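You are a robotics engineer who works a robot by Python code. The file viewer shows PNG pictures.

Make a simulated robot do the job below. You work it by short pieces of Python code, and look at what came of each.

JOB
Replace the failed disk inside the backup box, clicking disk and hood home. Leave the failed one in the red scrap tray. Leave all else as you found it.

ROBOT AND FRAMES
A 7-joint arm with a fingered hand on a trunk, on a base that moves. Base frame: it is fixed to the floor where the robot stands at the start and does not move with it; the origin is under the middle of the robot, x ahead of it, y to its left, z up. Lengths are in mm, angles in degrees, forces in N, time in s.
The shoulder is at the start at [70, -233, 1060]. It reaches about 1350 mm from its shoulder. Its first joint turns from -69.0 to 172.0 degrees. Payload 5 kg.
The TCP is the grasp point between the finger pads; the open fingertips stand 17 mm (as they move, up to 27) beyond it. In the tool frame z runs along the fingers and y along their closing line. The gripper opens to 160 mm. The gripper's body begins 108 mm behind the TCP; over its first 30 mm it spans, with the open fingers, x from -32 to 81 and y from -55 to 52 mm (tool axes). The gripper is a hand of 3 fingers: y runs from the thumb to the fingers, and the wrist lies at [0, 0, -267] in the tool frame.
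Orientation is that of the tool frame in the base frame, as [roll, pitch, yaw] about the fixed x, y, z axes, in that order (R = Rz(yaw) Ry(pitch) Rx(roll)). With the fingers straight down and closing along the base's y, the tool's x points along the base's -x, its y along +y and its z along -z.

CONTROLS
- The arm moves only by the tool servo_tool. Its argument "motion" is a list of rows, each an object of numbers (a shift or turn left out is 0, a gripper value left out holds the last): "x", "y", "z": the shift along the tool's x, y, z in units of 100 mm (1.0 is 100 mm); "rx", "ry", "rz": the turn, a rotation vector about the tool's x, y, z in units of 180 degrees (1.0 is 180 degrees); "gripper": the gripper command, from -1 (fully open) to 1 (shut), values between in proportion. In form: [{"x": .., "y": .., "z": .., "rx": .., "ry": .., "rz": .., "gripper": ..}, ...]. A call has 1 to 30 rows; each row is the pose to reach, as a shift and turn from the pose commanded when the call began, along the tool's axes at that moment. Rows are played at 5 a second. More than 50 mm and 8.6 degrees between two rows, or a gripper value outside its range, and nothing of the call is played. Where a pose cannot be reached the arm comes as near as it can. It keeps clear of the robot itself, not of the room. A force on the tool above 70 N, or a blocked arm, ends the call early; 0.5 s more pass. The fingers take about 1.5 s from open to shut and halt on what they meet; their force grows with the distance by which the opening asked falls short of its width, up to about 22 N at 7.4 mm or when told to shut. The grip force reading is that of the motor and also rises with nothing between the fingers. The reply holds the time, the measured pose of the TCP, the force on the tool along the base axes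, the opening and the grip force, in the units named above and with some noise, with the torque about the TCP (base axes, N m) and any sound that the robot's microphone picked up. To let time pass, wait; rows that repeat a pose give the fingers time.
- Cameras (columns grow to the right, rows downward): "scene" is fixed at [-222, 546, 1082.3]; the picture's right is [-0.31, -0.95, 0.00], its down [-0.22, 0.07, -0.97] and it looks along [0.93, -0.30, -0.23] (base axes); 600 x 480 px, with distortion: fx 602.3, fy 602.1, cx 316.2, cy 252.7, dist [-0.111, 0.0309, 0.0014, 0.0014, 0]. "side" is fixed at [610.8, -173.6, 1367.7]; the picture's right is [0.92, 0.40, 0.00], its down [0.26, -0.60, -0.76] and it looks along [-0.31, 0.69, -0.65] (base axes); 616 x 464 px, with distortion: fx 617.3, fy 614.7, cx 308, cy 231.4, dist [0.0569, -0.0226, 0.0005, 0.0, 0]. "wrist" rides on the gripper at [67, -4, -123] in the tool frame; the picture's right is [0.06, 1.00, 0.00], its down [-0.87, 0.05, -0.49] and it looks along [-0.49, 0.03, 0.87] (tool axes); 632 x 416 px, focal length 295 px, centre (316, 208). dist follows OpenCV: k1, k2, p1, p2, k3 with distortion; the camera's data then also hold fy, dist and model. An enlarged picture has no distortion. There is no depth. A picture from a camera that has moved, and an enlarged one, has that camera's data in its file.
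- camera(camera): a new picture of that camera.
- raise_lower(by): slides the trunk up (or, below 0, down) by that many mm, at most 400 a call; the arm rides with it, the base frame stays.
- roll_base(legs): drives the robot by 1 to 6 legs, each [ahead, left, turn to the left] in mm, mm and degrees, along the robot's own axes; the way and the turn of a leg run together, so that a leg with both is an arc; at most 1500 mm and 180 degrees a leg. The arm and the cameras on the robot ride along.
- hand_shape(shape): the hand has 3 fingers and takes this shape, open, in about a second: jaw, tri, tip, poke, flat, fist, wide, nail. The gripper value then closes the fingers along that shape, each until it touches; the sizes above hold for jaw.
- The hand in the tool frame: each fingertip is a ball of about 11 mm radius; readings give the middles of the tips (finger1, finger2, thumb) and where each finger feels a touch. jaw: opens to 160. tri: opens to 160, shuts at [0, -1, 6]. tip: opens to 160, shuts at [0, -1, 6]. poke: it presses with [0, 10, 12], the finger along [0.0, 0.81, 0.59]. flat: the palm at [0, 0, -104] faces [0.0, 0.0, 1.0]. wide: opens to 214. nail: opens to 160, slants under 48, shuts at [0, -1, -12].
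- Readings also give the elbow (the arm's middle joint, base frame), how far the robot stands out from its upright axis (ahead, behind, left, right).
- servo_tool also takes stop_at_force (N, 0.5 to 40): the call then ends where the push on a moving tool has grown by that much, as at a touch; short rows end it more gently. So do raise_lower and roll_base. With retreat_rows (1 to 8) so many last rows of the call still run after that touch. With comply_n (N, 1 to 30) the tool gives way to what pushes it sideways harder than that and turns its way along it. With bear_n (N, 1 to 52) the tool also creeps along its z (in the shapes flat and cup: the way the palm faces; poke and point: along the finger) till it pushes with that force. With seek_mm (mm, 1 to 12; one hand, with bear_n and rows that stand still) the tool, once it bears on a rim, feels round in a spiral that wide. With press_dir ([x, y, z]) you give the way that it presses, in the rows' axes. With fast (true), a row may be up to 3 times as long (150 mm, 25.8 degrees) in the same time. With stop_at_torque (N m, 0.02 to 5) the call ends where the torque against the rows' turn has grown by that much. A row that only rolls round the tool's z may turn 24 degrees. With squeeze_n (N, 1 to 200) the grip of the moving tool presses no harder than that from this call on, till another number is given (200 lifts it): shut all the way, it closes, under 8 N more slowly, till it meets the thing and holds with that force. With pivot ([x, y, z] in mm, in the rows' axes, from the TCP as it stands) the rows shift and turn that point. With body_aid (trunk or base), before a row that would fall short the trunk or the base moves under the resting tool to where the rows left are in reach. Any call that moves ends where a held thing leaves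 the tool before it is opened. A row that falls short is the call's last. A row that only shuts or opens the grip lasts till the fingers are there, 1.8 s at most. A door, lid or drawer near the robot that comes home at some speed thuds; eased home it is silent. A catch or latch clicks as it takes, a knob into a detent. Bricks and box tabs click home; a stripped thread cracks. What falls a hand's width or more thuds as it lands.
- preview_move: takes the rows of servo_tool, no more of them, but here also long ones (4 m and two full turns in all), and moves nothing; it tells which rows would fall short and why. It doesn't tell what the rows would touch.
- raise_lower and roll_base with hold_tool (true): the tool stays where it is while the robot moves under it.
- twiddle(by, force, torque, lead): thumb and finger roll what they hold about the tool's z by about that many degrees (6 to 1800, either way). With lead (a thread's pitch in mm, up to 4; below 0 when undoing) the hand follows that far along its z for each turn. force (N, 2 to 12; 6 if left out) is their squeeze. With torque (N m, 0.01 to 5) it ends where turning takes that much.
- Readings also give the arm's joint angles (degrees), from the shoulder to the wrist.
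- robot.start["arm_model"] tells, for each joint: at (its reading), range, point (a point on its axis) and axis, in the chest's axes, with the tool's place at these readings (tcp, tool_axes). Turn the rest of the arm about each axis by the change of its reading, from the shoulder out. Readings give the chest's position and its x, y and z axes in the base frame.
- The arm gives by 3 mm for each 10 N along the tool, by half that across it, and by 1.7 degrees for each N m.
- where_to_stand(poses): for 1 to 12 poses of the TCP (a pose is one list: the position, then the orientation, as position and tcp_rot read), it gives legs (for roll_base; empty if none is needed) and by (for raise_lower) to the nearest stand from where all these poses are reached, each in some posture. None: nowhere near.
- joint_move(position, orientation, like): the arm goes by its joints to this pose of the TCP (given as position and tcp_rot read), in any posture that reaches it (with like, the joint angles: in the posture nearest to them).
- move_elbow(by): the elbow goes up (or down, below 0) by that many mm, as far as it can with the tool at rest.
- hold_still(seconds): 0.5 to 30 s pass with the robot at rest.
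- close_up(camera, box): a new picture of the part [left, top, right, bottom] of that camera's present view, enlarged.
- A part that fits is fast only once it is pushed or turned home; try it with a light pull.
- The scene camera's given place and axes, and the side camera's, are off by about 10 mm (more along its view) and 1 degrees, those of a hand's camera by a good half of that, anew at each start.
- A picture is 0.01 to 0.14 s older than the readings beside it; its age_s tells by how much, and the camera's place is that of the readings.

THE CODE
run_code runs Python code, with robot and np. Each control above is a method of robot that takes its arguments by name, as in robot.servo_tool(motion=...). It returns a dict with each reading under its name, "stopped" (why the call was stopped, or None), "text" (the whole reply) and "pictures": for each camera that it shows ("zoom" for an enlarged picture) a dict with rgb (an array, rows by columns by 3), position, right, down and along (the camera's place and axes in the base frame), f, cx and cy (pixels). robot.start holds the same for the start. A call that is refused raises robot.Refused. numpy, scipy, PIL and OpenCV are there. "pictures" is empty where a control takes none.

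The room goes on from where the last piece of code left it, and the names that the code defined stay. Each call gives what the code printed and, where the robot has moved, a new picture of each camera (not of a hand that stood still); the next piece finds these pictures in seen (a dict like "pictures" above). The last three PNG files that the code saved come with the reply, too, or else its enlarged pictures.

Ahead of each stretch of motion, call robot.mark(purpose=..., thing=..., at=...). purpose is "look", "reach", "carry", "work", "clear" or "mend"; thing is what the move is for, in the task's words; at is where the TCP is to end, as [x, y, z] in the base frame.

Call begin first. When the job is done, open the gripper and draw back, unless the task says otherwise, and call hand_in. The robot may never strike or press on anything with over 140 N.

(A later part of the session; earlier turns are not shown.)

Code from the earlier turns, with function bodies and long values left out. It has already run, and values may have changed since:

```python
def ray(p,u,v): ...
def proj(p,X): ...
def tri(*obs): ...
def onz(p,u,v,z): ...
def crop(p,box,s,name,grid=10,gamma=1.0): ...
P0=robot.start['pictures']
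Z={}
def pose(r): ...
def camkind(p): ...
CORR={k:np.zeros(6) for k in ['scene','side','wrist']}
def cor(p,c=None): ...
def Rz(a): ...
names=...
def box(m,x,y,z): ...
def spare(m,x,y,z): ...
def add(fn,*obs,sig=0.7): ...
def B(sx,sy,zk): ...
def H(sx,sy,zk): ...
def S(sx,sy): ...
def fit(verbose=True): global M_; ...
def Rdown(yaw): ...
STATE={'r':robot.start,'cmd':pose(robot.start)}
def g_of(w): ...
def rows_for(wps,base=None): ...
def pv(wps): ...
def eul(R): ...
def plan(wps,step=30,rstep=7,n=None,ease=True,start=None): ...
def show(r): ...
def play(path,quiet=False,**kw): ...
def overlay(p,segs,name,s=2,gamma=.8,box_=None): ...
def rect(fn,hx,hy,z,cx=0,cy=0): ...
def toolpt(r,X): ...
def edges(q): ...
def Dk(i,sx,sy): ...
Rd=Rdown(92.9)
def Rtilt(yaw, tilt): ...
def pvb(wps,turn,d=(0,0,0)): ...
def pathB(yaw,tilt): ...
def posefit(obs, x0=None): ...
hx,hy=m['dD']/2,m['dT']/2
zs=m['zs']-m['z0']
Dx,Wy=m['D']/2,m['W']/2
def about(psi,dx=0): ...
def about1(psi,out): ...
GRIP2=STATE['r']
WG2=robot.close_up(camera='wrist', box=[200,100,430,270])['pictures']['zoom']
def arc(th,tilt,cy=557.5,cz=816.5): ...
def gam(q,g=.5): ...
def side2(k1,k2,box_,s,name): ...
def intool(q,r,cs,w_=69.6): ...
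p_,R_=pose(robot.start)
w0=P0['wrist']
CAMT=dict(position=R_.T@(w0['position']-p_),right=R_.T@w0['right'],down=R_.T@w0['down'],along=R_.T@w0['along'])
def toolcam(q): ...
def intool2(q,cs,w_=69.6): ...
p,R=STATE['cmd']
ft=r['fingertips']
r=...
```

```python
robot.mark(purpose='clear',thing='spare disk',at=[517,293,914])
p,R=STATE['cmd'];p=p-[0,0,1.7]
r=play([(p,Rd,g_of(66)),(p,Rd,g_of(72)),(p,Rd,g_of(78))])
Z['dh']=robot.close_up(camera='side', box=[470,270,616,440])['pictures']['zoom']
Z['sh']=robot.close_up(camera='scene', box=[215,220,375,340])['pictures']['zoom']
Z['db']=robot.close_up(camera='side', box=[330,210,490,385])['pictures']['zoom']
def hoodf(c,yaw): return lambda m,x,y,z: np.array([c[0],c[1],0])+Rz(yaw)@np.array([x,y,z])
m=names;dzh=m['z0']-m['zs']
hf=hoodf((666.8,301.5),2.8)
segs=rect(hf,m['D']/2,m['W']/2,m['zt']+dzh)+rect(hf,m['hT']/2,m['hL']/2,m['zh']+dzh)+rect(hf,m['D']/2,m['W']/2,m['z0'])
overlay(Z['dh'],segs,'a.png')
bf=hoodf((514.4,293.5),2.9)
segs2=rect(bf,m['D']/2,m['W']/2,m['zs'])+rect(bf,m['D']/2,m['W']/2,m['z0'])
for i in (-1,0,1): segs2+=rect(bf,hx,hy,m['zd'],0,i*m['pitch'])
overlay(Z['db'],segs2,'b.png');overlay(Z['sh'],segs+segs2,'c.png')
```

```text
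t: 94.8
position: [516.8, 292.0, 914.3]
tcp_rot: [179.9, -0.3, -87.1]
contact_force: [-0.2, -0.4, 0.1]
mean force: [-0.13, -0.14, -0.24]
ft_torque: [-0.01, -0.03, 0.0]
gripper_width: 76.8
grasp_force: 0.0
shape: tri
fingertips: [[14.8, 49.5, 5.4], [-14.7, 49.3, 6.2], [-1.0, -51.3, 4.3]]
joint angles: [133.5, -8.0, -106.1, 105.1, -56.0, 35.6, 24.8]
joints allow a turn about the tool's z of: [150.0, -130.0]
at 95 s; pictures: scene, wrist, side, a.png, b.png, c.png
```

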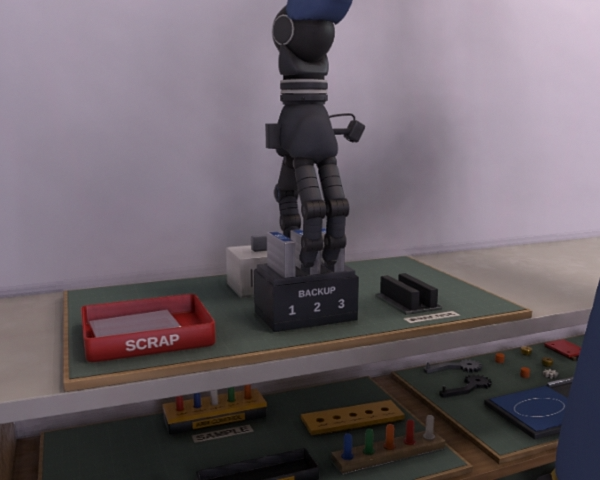

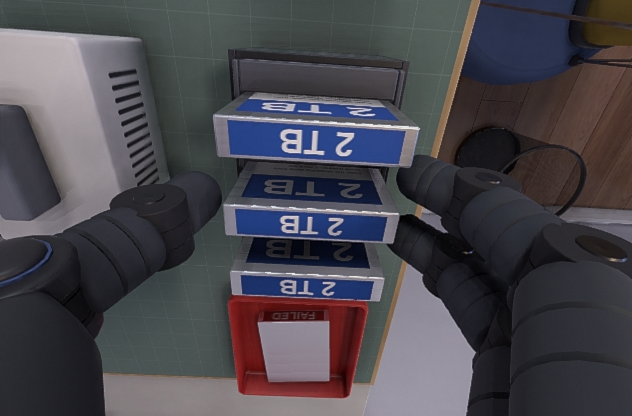

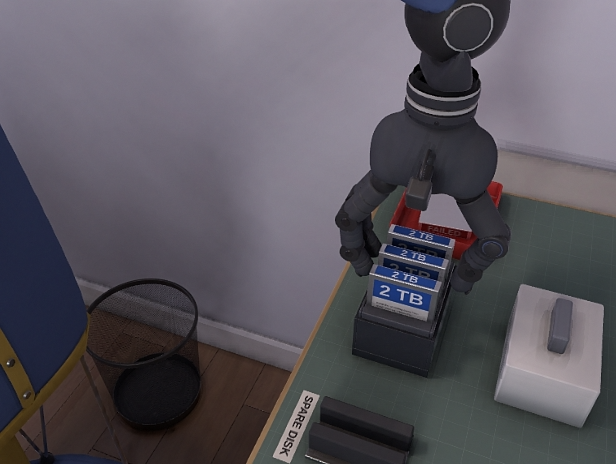

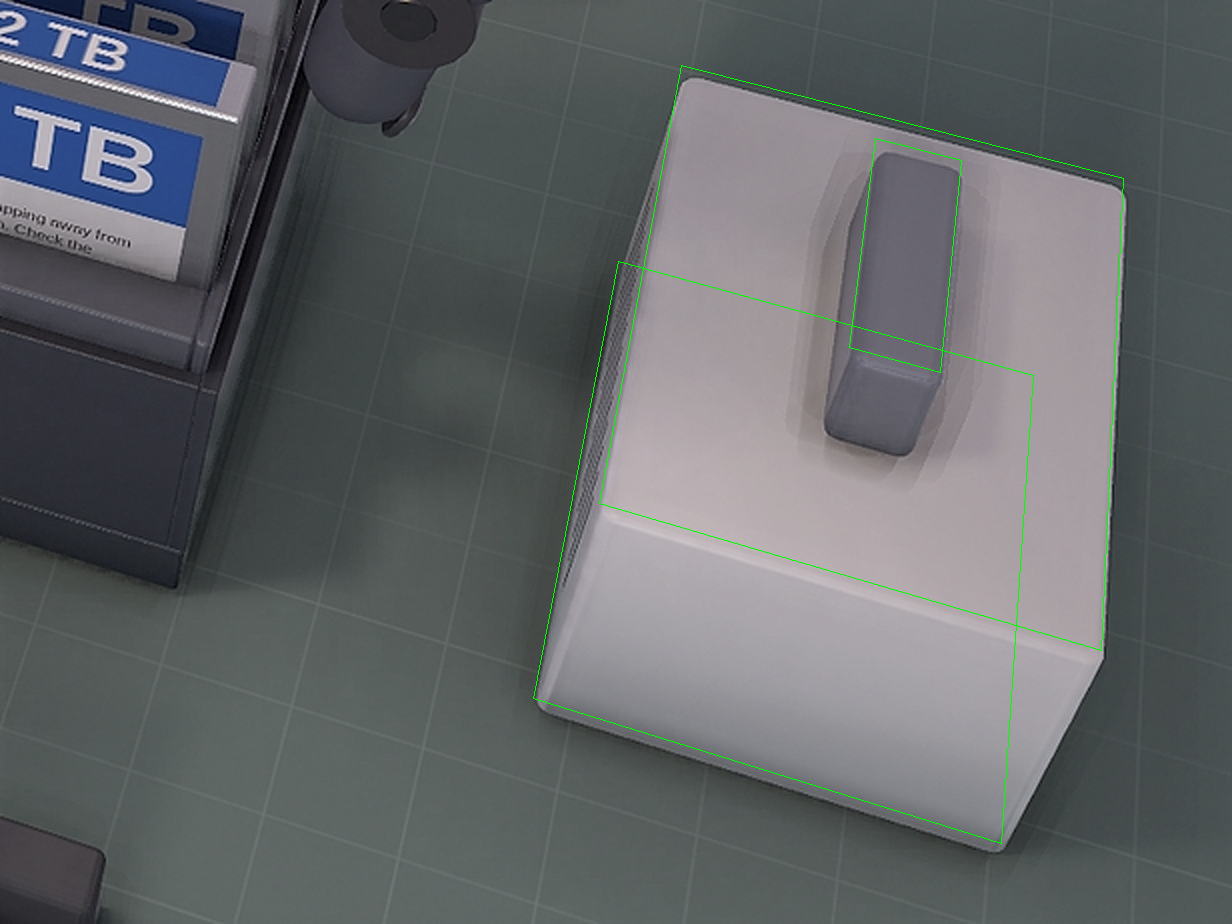

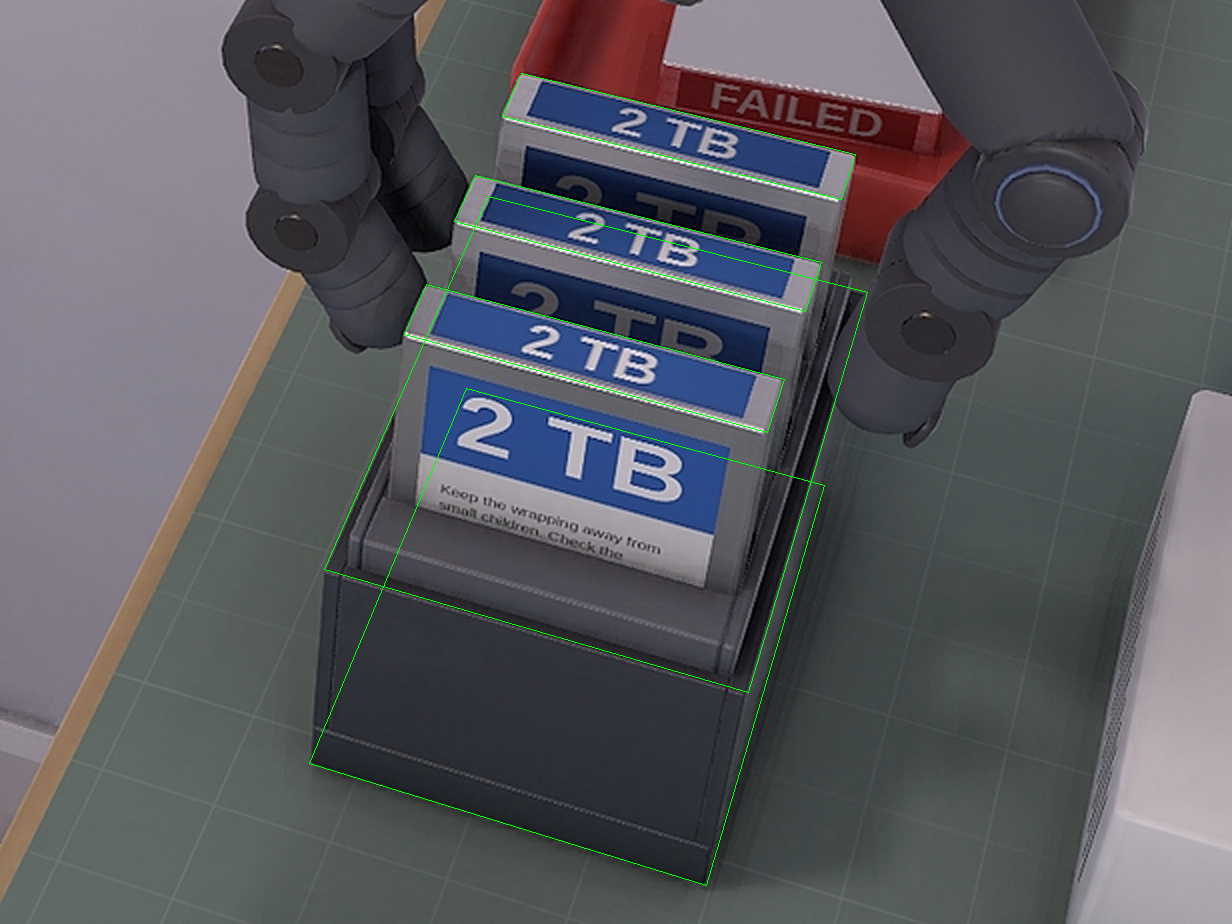

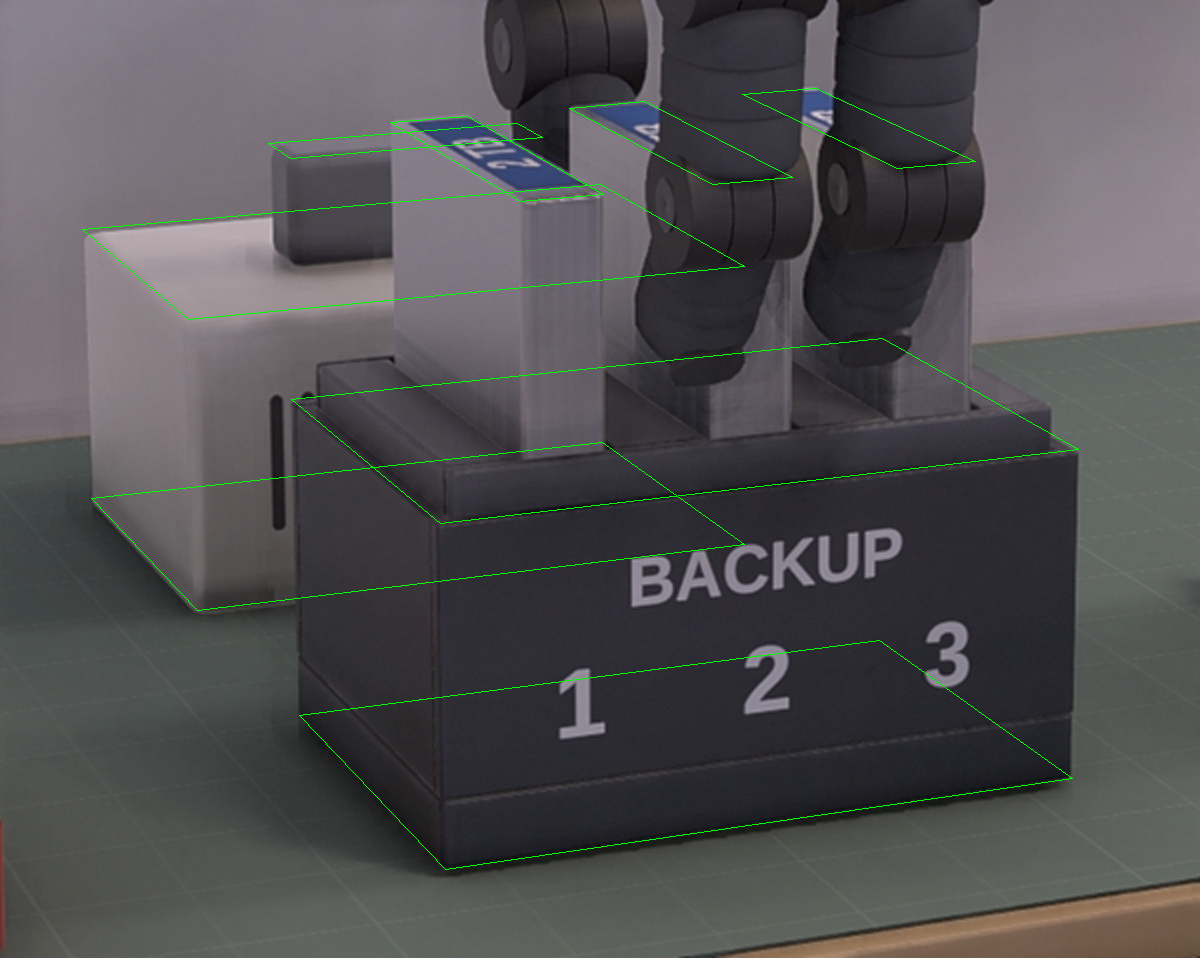

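```python
robot.mark(purpose='reach',thing='hood of the backup box',at=[667,300,891])
STATE['cmd']=pose(STATE['r']);p,R=STATE['cmd']
path=plan([(p+[0,0,24],Rd,g_of(78)),([530,293,958],Rd,g_of(72)),([600,297,962],Rd,g_of(48)),([656,299.5,948],Rd,g_of(34)),([667.3,300.2,922],Rd,g_of(34)),([667.5,300.2,905],Rd,g_of(34))],step=20)
print([q[0].round().tolist() for q in path])
r=play(path,squeeze_n=200)
Z['wh']=robot.close_up(camera='wrist', box=[200,30,430,280])['pictures']['zoom']
hf=hoodf((667.3,300.0),2.8)
segs=rect(hf,m['D']/2,m['W']/2,872.3)+rect(hf,m['hT']/2,m['hL']/2,895.2)
overlay(Z['wh'],segs,'a.png')
```

```text
[[517.0, 292.0, 921.0], [517.0, 292.0, 935.0], [523.0, 292.0, 953.0], [536.0, 293.0, 959.0], [553.0, 294.0, 961.0], [573.0, 296.0, 962.0], [592.0, 297.0, 962.0], [611.0, 298.0, 961.0], [631.0, 298.0, 958.0], [649.0, 299.0, 952.0], [660.0, 300.0, 943.0], [667.0, 300.0, 925.0], [667.0, 300.0, 911.0], [667.0, 300.0, 905.0]]
t: 98.0
position: [668.0, 300.8, 904.8]
tcp_rot: [-180.0, 0.0, -87.2]
contact_force: [-0.1, 0.0, 0.0]
ft_torque: [0.02, 0.01, -0.02]
gripper_width: 34.4
grasp_force: 0.0
shape: tri
fingertips: [[15.0, 27.5, 6.6], [-15.7, 26.8, 6.1], [-0.1, -28.8, 5.5]]
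joint angles: [130.6, -11.0, -116.6, 88.1, -55.5, 40.5, 9.4]
joints allow a turn about the tool's z of: [170.0, -70.0]
at 98 s; pictures: scene, wrist, side, a.png
```

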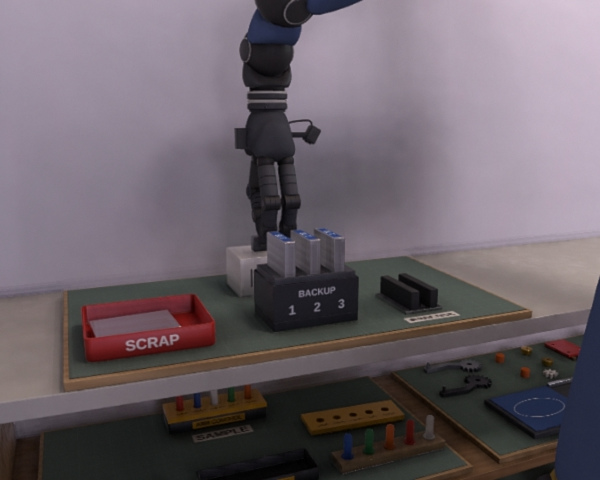

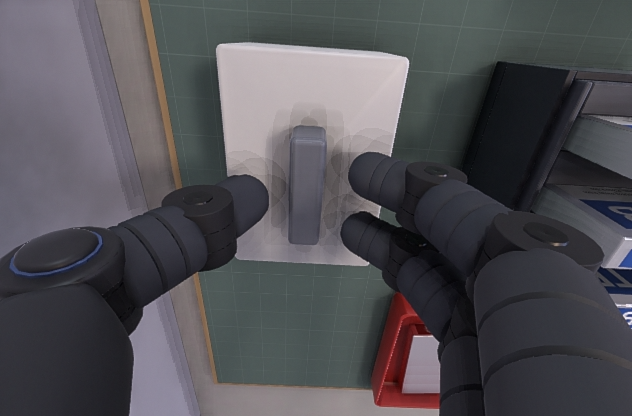

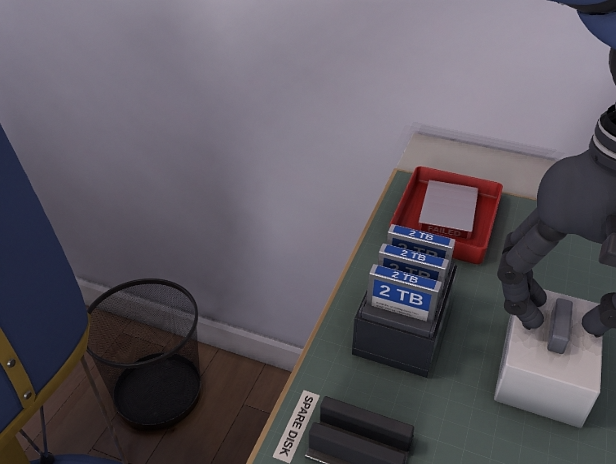

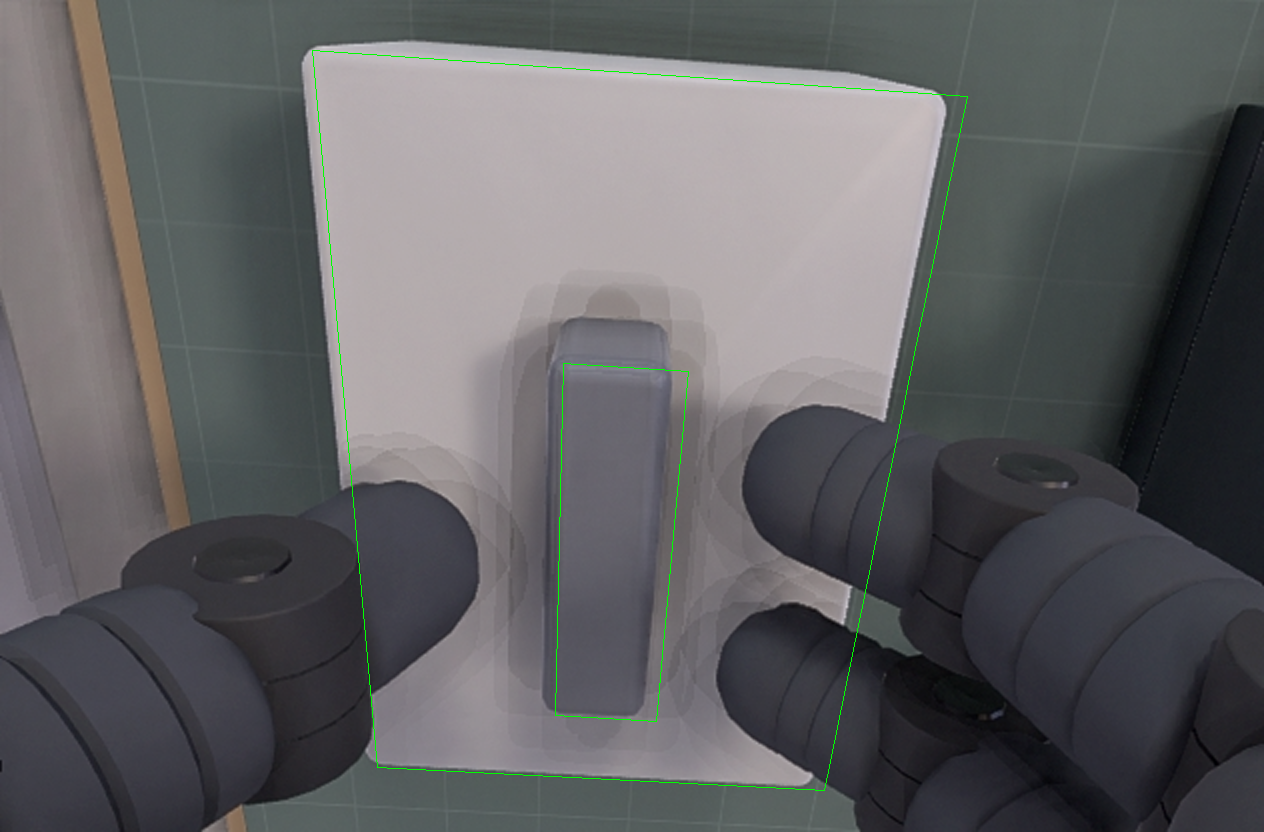

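```python
robot.mark(purpose='reach',thing='hood of the backup box',at=[669,300,891])
r=play(plan([([668.8,299.8,890.6],Rd,g_of(28))],n=4),stop_at_force=4,quiet=True);print(r['stopped'],r['position'])
p,R=STATE['cmd']
r=play([(p,R,1.0)]*3)
Z['wh2']=robot.close_up(camera='wrist', box=[200,30,430,280])['pictures']['zoom']
if 11<r['gripper_width']<17:
    robot.mark(purpose='carry',thing='hood of the backup box',at=[514,293,1010])
    path=plan([(p+[-1,0,45],Rd,1),([652,299,995],Rd,1),([605,297,1024],Rd,1),([545,294.5,1026],Rd,1),([519,293.4,1021],Rd,1),([514.5,293.2,1011],Rd,1)],step=20)
    print([q[0].round().tolist() for q in path])
    r=play(path)
    Z['wh3']=robot.close_up(camera='wrist', box=[200,30,430,280])['pictures']['zoom']
    Z['sh3']=robot.close_up(camera='scene', box=[235,165,385,335])['pictures']['zoom']
    Z['dh3']=robot.close_up(camera='side', box=[330,160,490,385])['pictures']['zoom']
    for n_,q in (('a',Z['sh3']),('b',Z['dh3']),('c',Z['wh3'])):
        crop(q,[0,0,q['rgb'].shape[1],q['rgb'].shape[0]],2,n_+'.png',grid=20,gamma=.7)
```

```text
None [668.9, 301.6, 890.9]
t: 100.4
position: [668.8, 301.5, 891.1]
tcp_rot: [-180.0, 0.1, -87.2]
contact_force: [-1.1, 0.3, 3.0]
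mean force: [-1.08, -0.18, 3.61]
ft_torque: [0.01, -0.02, 0.02]
gripper_width: 11.0
grasp_force: 21.7
shape: tri
fingertips: [[14.9, 18.2, 7.0], [-15.7, 17.0, 6.6], [0.3, -18.0, 5.1]]
touch: [[15.7, 10.0, 9.1], [-14.9, 10.5, 10.2], [0.4, -10.6, 9.3]]
joint angles: [129.5, -11.1, -116.9, 88.2, -55.2, 39.4, 9.5]
joints allow a turn about the tool's z of: [170.0, -70.0]
at 100 s; pictures: scene, wrist, side, 197_zoom.png
```

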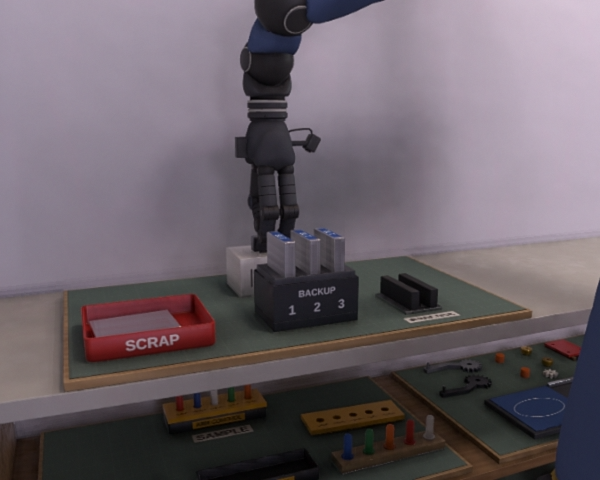

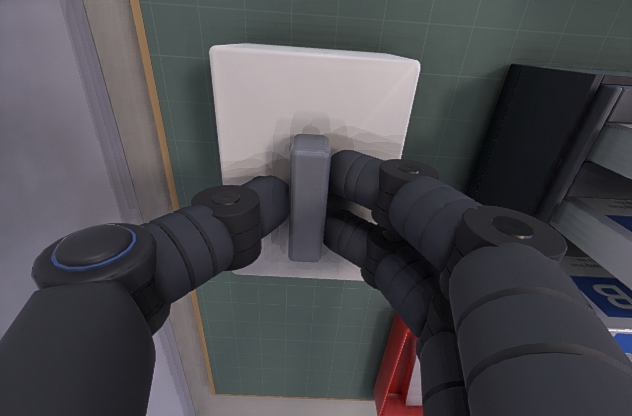

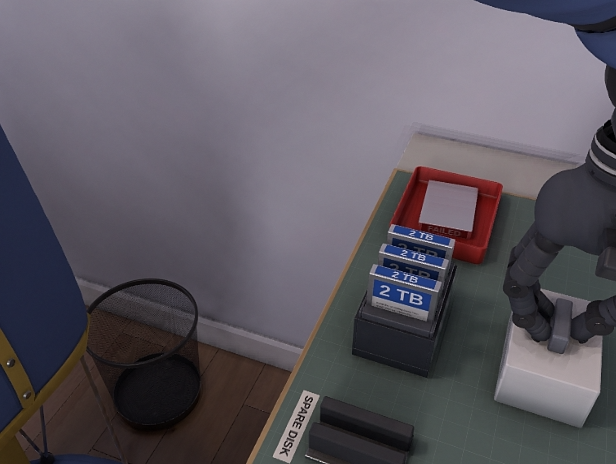

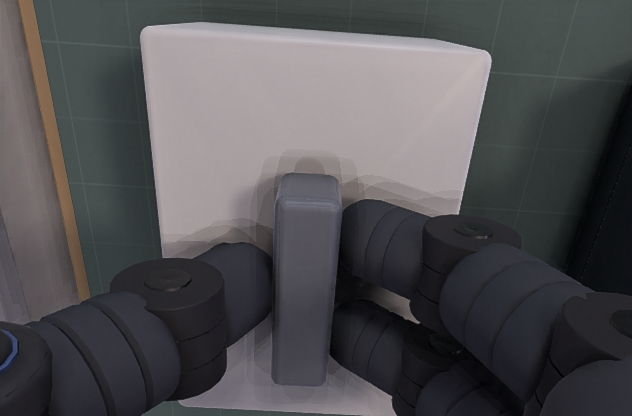

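```python
robot.mark(purpose='carry',thing='hood of the backup box',at=[514,293,1010])
p,R=STATE['cmd']
path=plan([(p+[-1,0,45],Rd,1),([652,299,995],Rd,1),([605,297,1024],Rd,1),([545,294.5,1026],Rd,1),([519,293.4,1021],Rd,1),([514.5,293.2,1011],Rd,1)],step=20)
print([q[0].round().tolist() for q in path])
r=play(path)
Z['wh3']=robot.close_up(camera='wrist', box=[200,30,430,280])['pictures']['zoom']
Z['sh3']=robot.close_up(camera='scene', box=[235,165,385,335])['pictures']['zoom']
Z['dh3']=robot.close_up(camera='side', box=[330,160,490,385])['pictures']['zoom']
for n_,q in (('a',Z['sh3']),('b',Z['dh3']),('c',Z['wh3'])):
    crop(q,[0,0,q['rgb'].shape[1],q['rgb'].shape[0]],2,n_+'.png',grid=20,gamma=.7)
```

```text
[[669.0, 300.0, 898.0], [669.0, 300.0, 912.0], [668.0, 300.0, 932.0], [666.0, 300.0, 952.0], [661.0, 299.0, 973.0], [654.0, 299.0, 990.0], [644.0, 299.0, 1004.0], [627.0, 298.0, 1017.0], [607.0, 297.0, 1024.0], [589.0, 296.0, 1025.0], [569.0, 295.0, 1026.0], [549.0, 295.0, 1026.0], [528.0, 294.0, 1024.0], [517.0, 293.0, 1018.0], [514.0, 293.0, 1011.0]]
t: 103.8
position: [512.9, 293.6, 1009.4]
tcp_rot: [-179.9, 0.0, -87.2]
contact_force: [0.2, 1.5, -1.0]
ft_torque: [0.02, 0.0, -0.01]
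gripper_width: 12.2
grasp_force: 21.9
shape: tri
fingertips: [[15.1, 16.7, 5.4], [-14.9, 15.6, 5.8], [-0.3, -17.3, 4.0]]
touch: [[15.1, 8.2, 5.9], [-14.9, 7.8, 6.2], [-0.6, -8.8, 5.1]]
joint angles: [139.4, -6.0, -102.7, 101.8, -59.1, 43.7, 21.6]
joints allow a turn about the tool's z of: [150.0, -190.0]
at 104 s; pictures: scene, wrist, side, a.png, b.png, c.png
```

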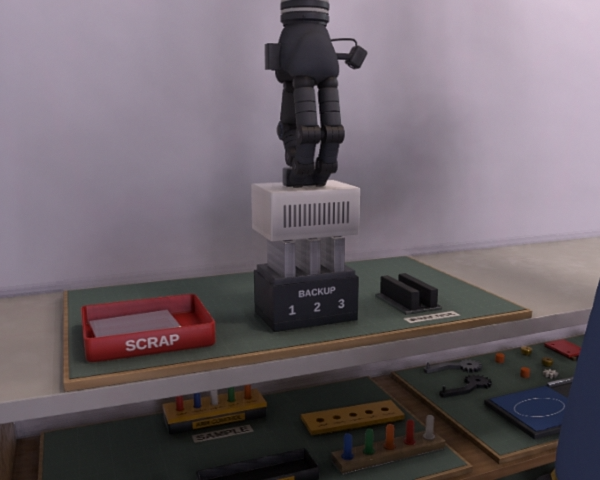

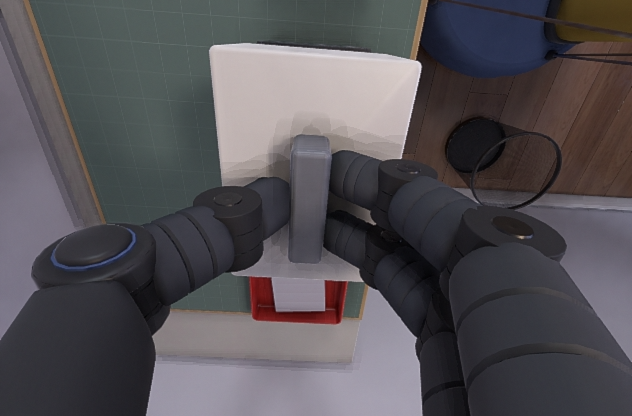

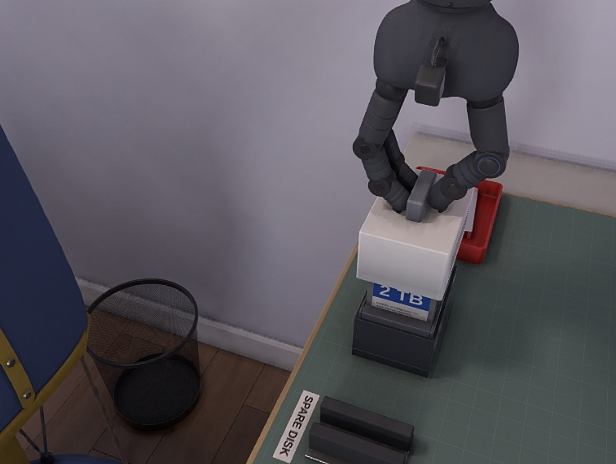

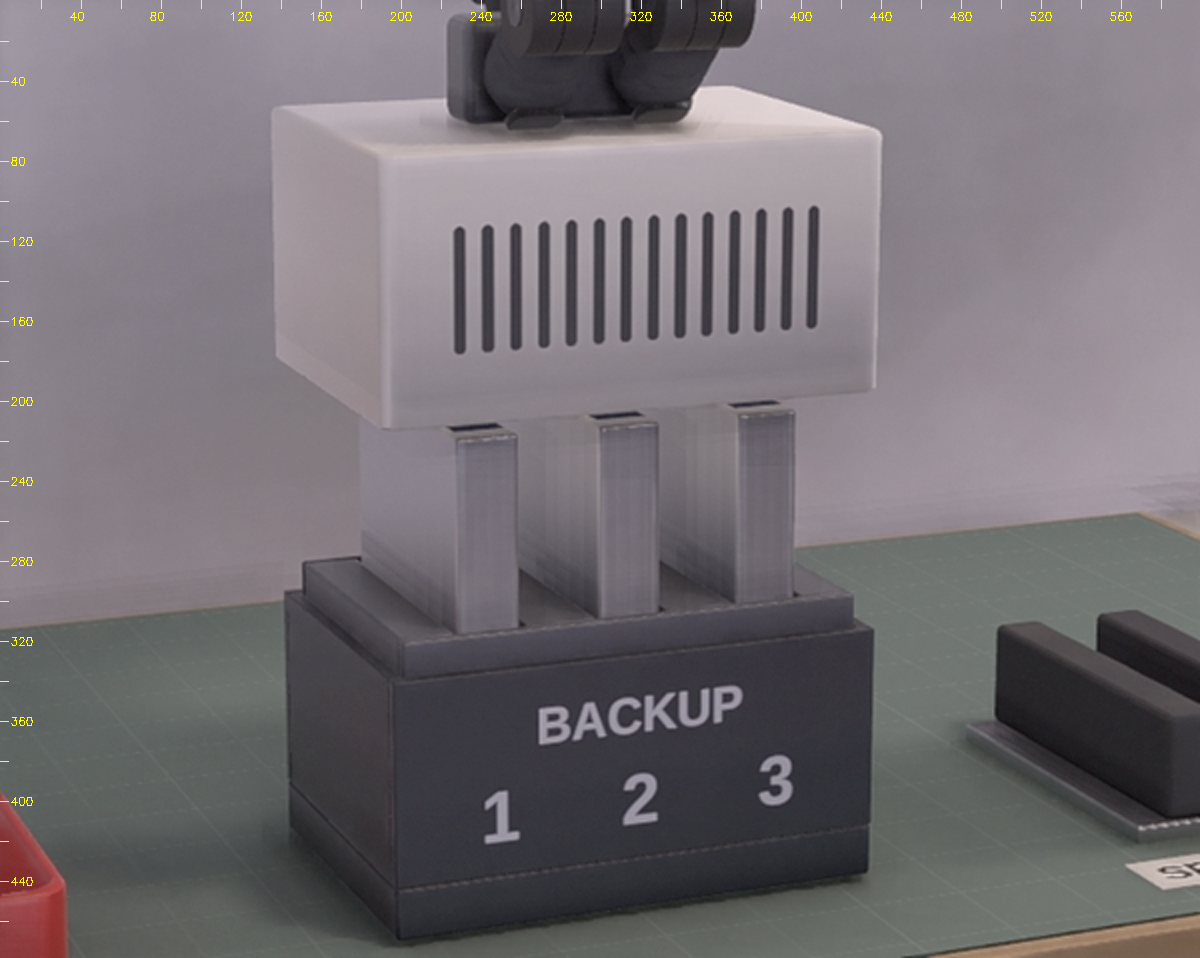

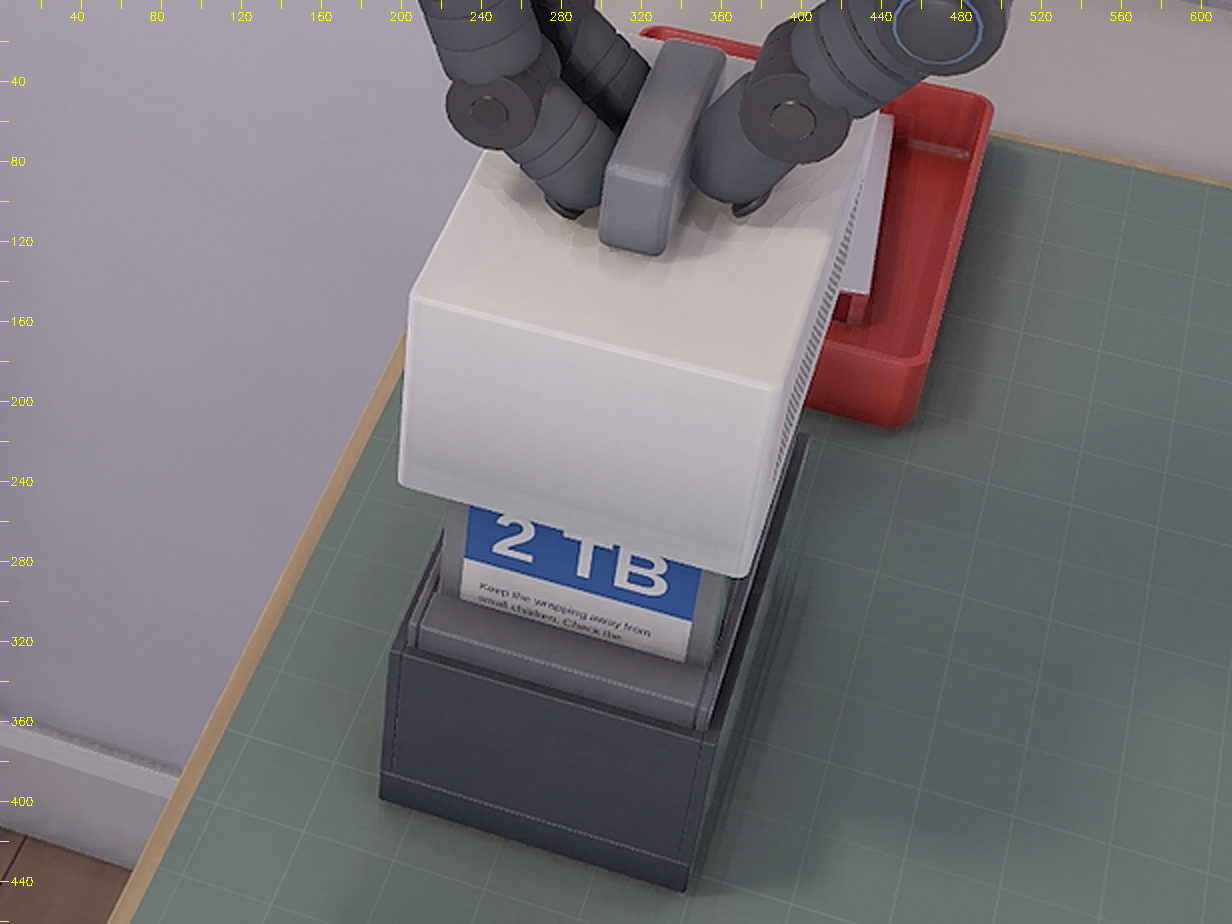

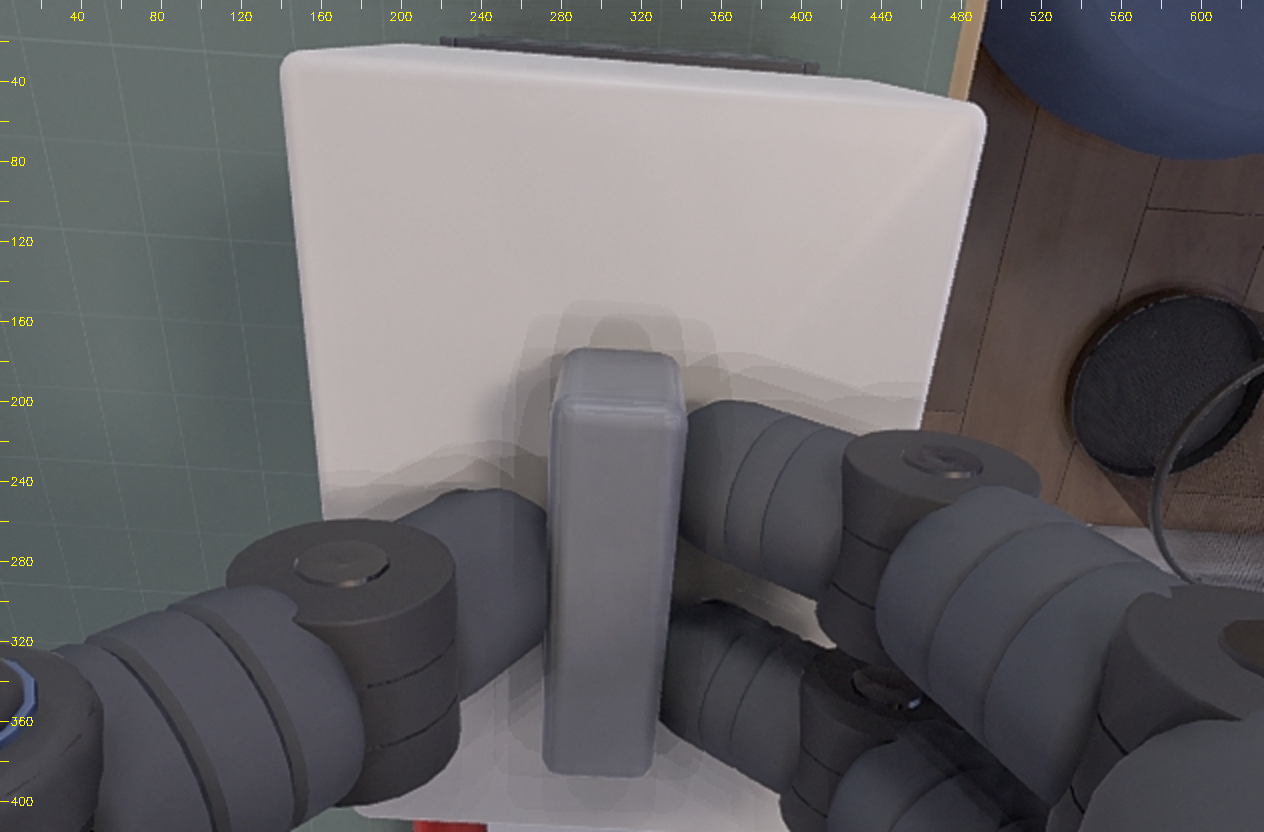

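```python
a,b=cor(Z['sh3']),cor(Z['dh3']);Hh=m['zt']-m['zs']
obs=[(a,135,54,(Dx,Wy,Hh)),(a,190,76,(-Dx,Wy,Hh)),(a,441,64,(-Dx,-Wy,Hh)),(a,368,42,(Dx,-Wy,Hh)),(a,138,178,(Dx,Wy,0)),(a,193,214,(-Dx,Wy,0)),(a,438,193,(-Dx,-Wy,0)),
(b,205,145,(-Dx,-Wy,Hh)),(b,389,193,(Dx,-Wy,Hh)),(b,198,241,(-Dx,-Wy,0)),(b,373,290,(Dx,-Wy,0))]
xh,e=posefit(obs,np.array([514,293,930,0,0,3.]));print('hood',xh.round(1).tolist(),e)
obs=[(a,142,295,(Dx,Wy,zs)),(a,198,342,(-Dx,Wy,zs)),(a,437,314,(-Dx,-Wy,zs)),(a,200,470,(-Dx,Wy,0)),(a,434,436,(-Dx,-Wy,0)),(b,194,325,(-Dx,-Wy,zs)),(b,358,372,(Dx,-Wy,zs)),(b,189,399,(-Dx,-Wy,0)),(b,343,446,(Dx,-Wy,0)),(b,404,217,(Dx,Wy,zs))]
xb,e=posefit(obs,np.array([514,293,813,0,0,3.]));print('box',xb.round(1).tolist(),e)
dxy=xb[:2]-xh[:2];print(dxy)
```

```text
hood [513.4, 294.1, 931.5, -0.1, -0.3, 2.0] 0.4176268587303725
box [514.3, 293.4, 813.2, 0.1, -0.1, 3.1] 0.31696279566011376
[ 0.90536774 -0.63544631]
at 104 s; pictures: none, as the robot has not moved
```

```python
robot.mark(purpose='carry',thing='hood of the backup box',at=[514,293,964])
p,R=STATE['cmd'];Rh=Rdown(93.4)
q=p+[0.7,-0.5,0]
r=play([(q+[0,0,-dz],Rh,1.0) for dz in (3,8,16,26,36,43,46)],stop_at_force=3)
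Z['sh4']=robot.close_up(camera='scene', box=[240,200,375,308])['pictures']['zoom']
Z['dh4']=robot.close_up(camera='side', box=[335,235,475,375])['pictures']['zoom']
for n_,q in (('a',Z['sh4']),('b',Z['dh4'])):
    crop(q,[0,0,q['rgb'].shape[1],q['rgb'].shape[0]],2,n_+'.png',grid=20,gamma=.6)
```

```text
t: 106.2
position: [514.3, 292.8, 964.0]
tcp_rot: [180.0, 0.3, -86.5]
contact_force: [0.7, 0.2, -0.8]
ft_torque: [0.03, -0.02, 0.03]
gripper_width: 12.2
grasp_force: 22.1
shape: tri
fingertips: [[15.1, 16.7, 5.4], [-14.9, 15.6, 5.8], [-0.3, -17.3, 4.0]]
touch: [[15.8, 8.0, 6.1], [-14.5, 8.3, 5.9], [-0.2, -8.8, 5.0]]
joint angles: [136.6, -6.6, -104.2, 103.8, -57.2, 39.7, 23.1]
joints allow a turn about the tool's z of: [150.0, -170.0]
at 106 s; pictures: scene, wrist, side, a.png, b.png
```

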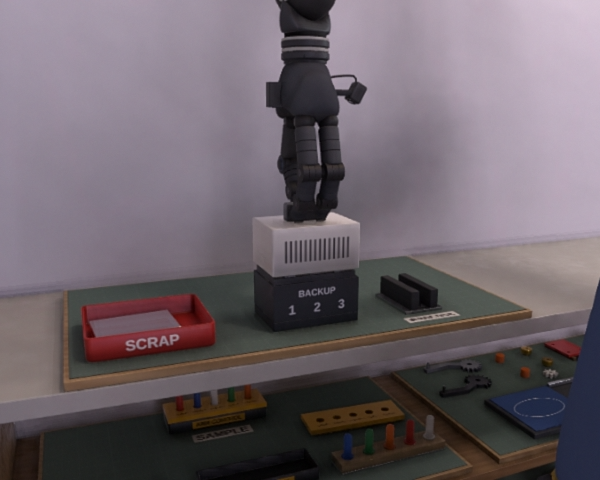

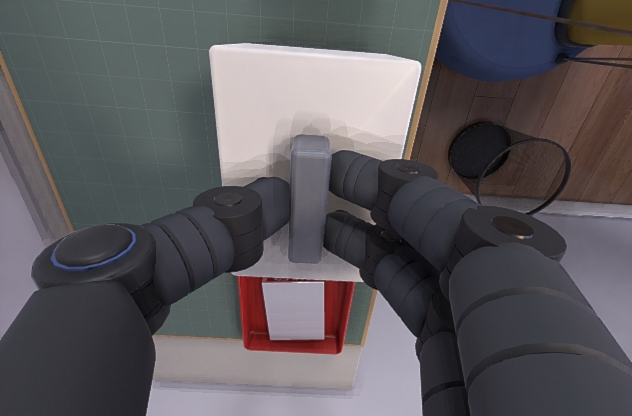

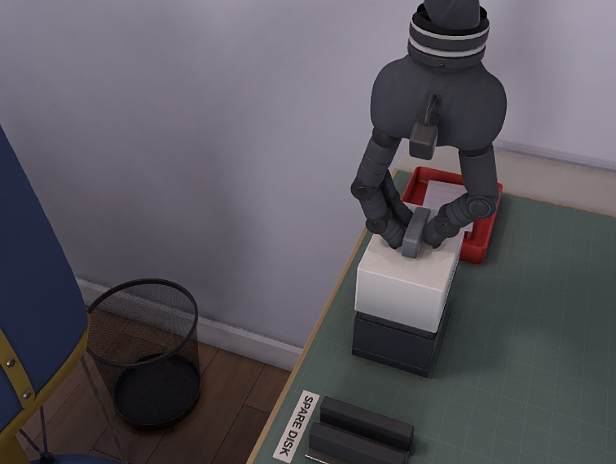

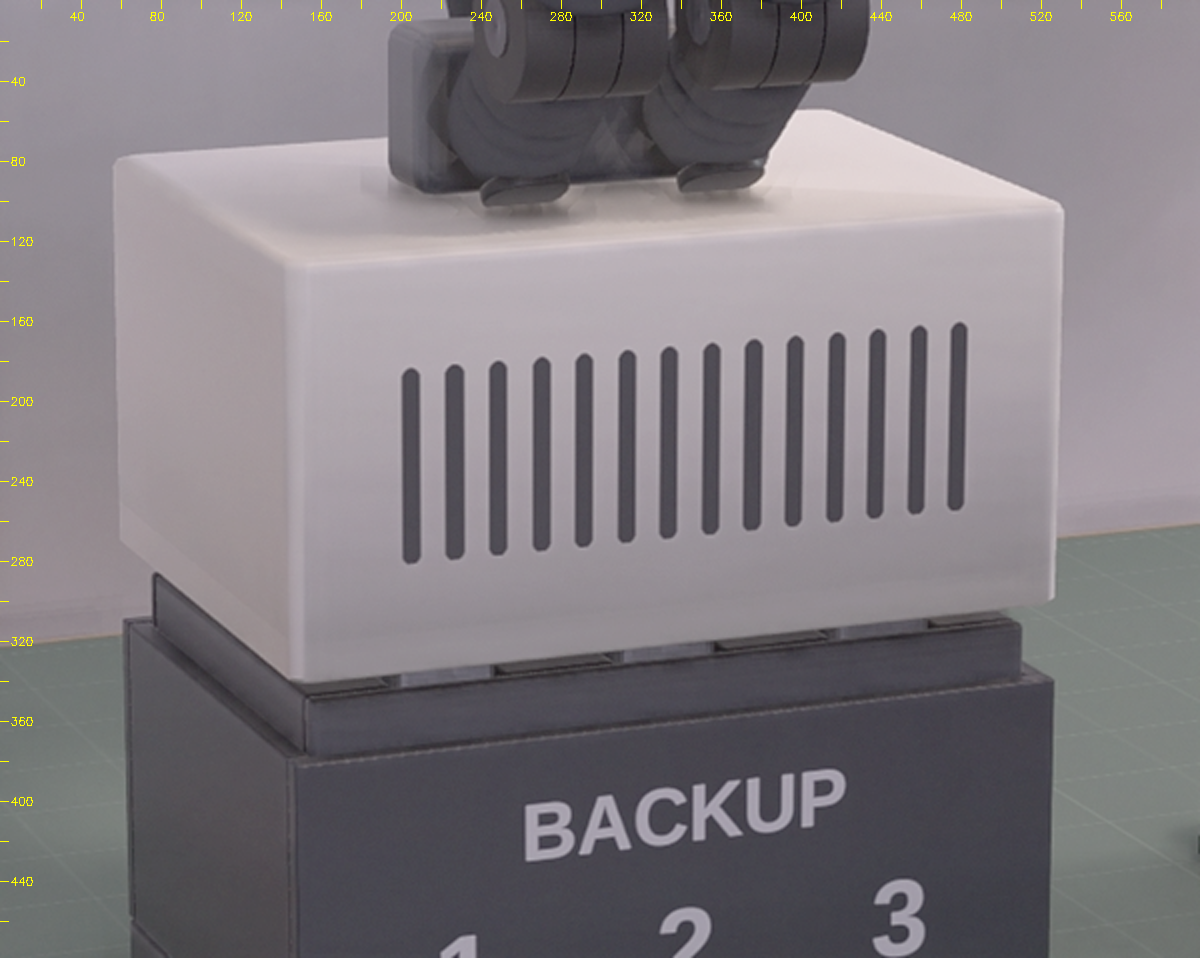

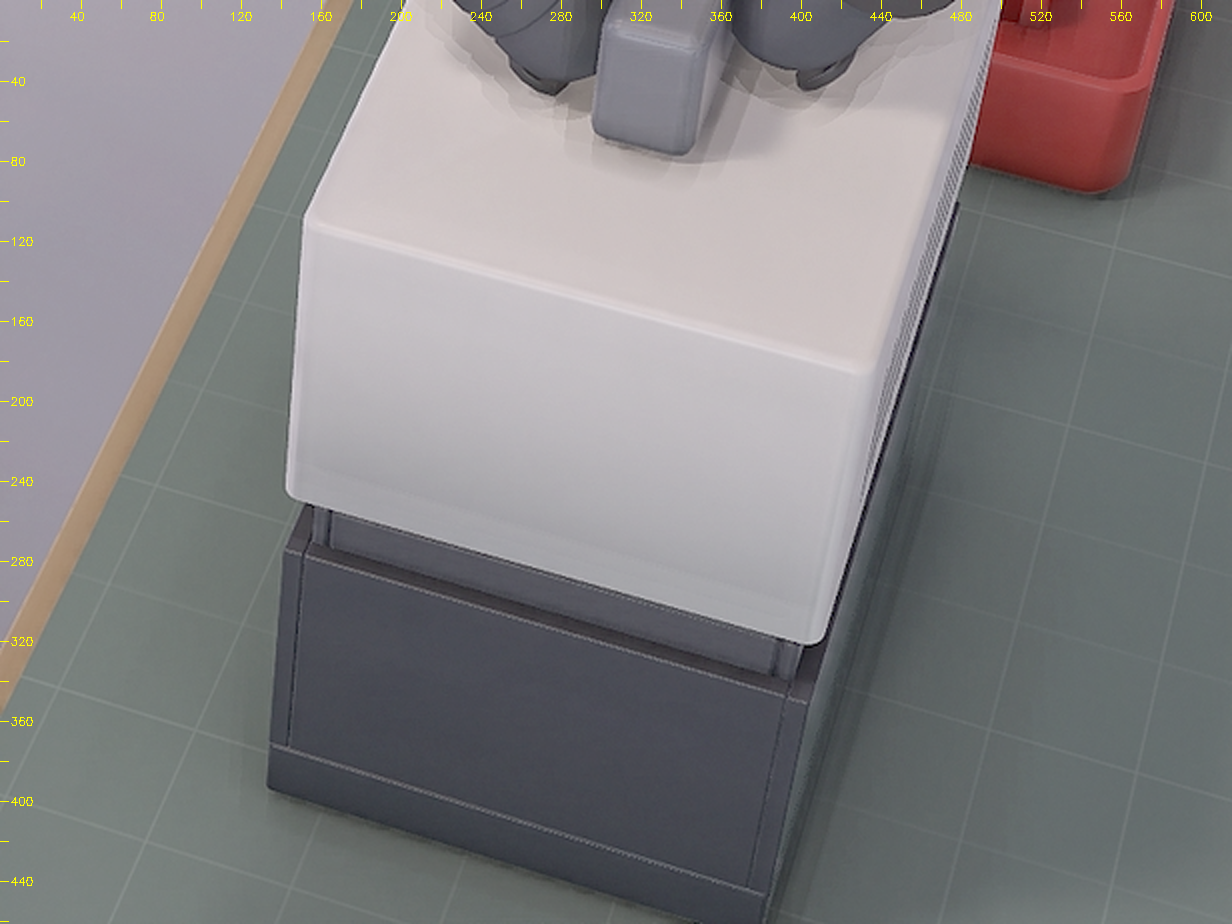

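```python
robot.mark(purpose='work',thing='hood of the backup box',at=[514,293,952])
p,R=STATE['cmd']
r=play([(p+[0,0,-dz],Rh,1.0) for dz in (2,4,6,8,10,11.5,13)],stop_at_force=5)
Z['sh5']=robot.close_up(camera='scene', box=[240,200,375,308])['pictures']['zoom']
Z['dh5']=robot.close_up(camera='side', box=[335,235,475,375])['pictures']['zoom']
```

```text
t: 108.1
position: [513.6, 294.1, 950.9]
tcp_rot: [179.9, 0.2, -86.5]
contact_force: [1.4, 0.4, 4.0]
ft_torque: [-0.02, 0.04, -0.02]
gripper_width: 12.2
grasp_force: 21.9
shape: tri
fingertips: [[15.1, 16.7, 5.4], [-14.9, 15.6, 5.8], [-0.3, -17.3, 4.0]]
touch: [[14.8, 8.7, 7.9], [-14.9, 8.1, 7.0], [0.0, -9.0, 5.7]]
joint angles: [135.7, -6.9, -104.5, 104.1, -57.0, 38.6, 23.4]
joints allow a turn about the tool's z of: [150.0, -160.0]
heard: snap
at 108 s; pictures: scene, wrist, side, 209_zoom.png, 210_zoom.png
```

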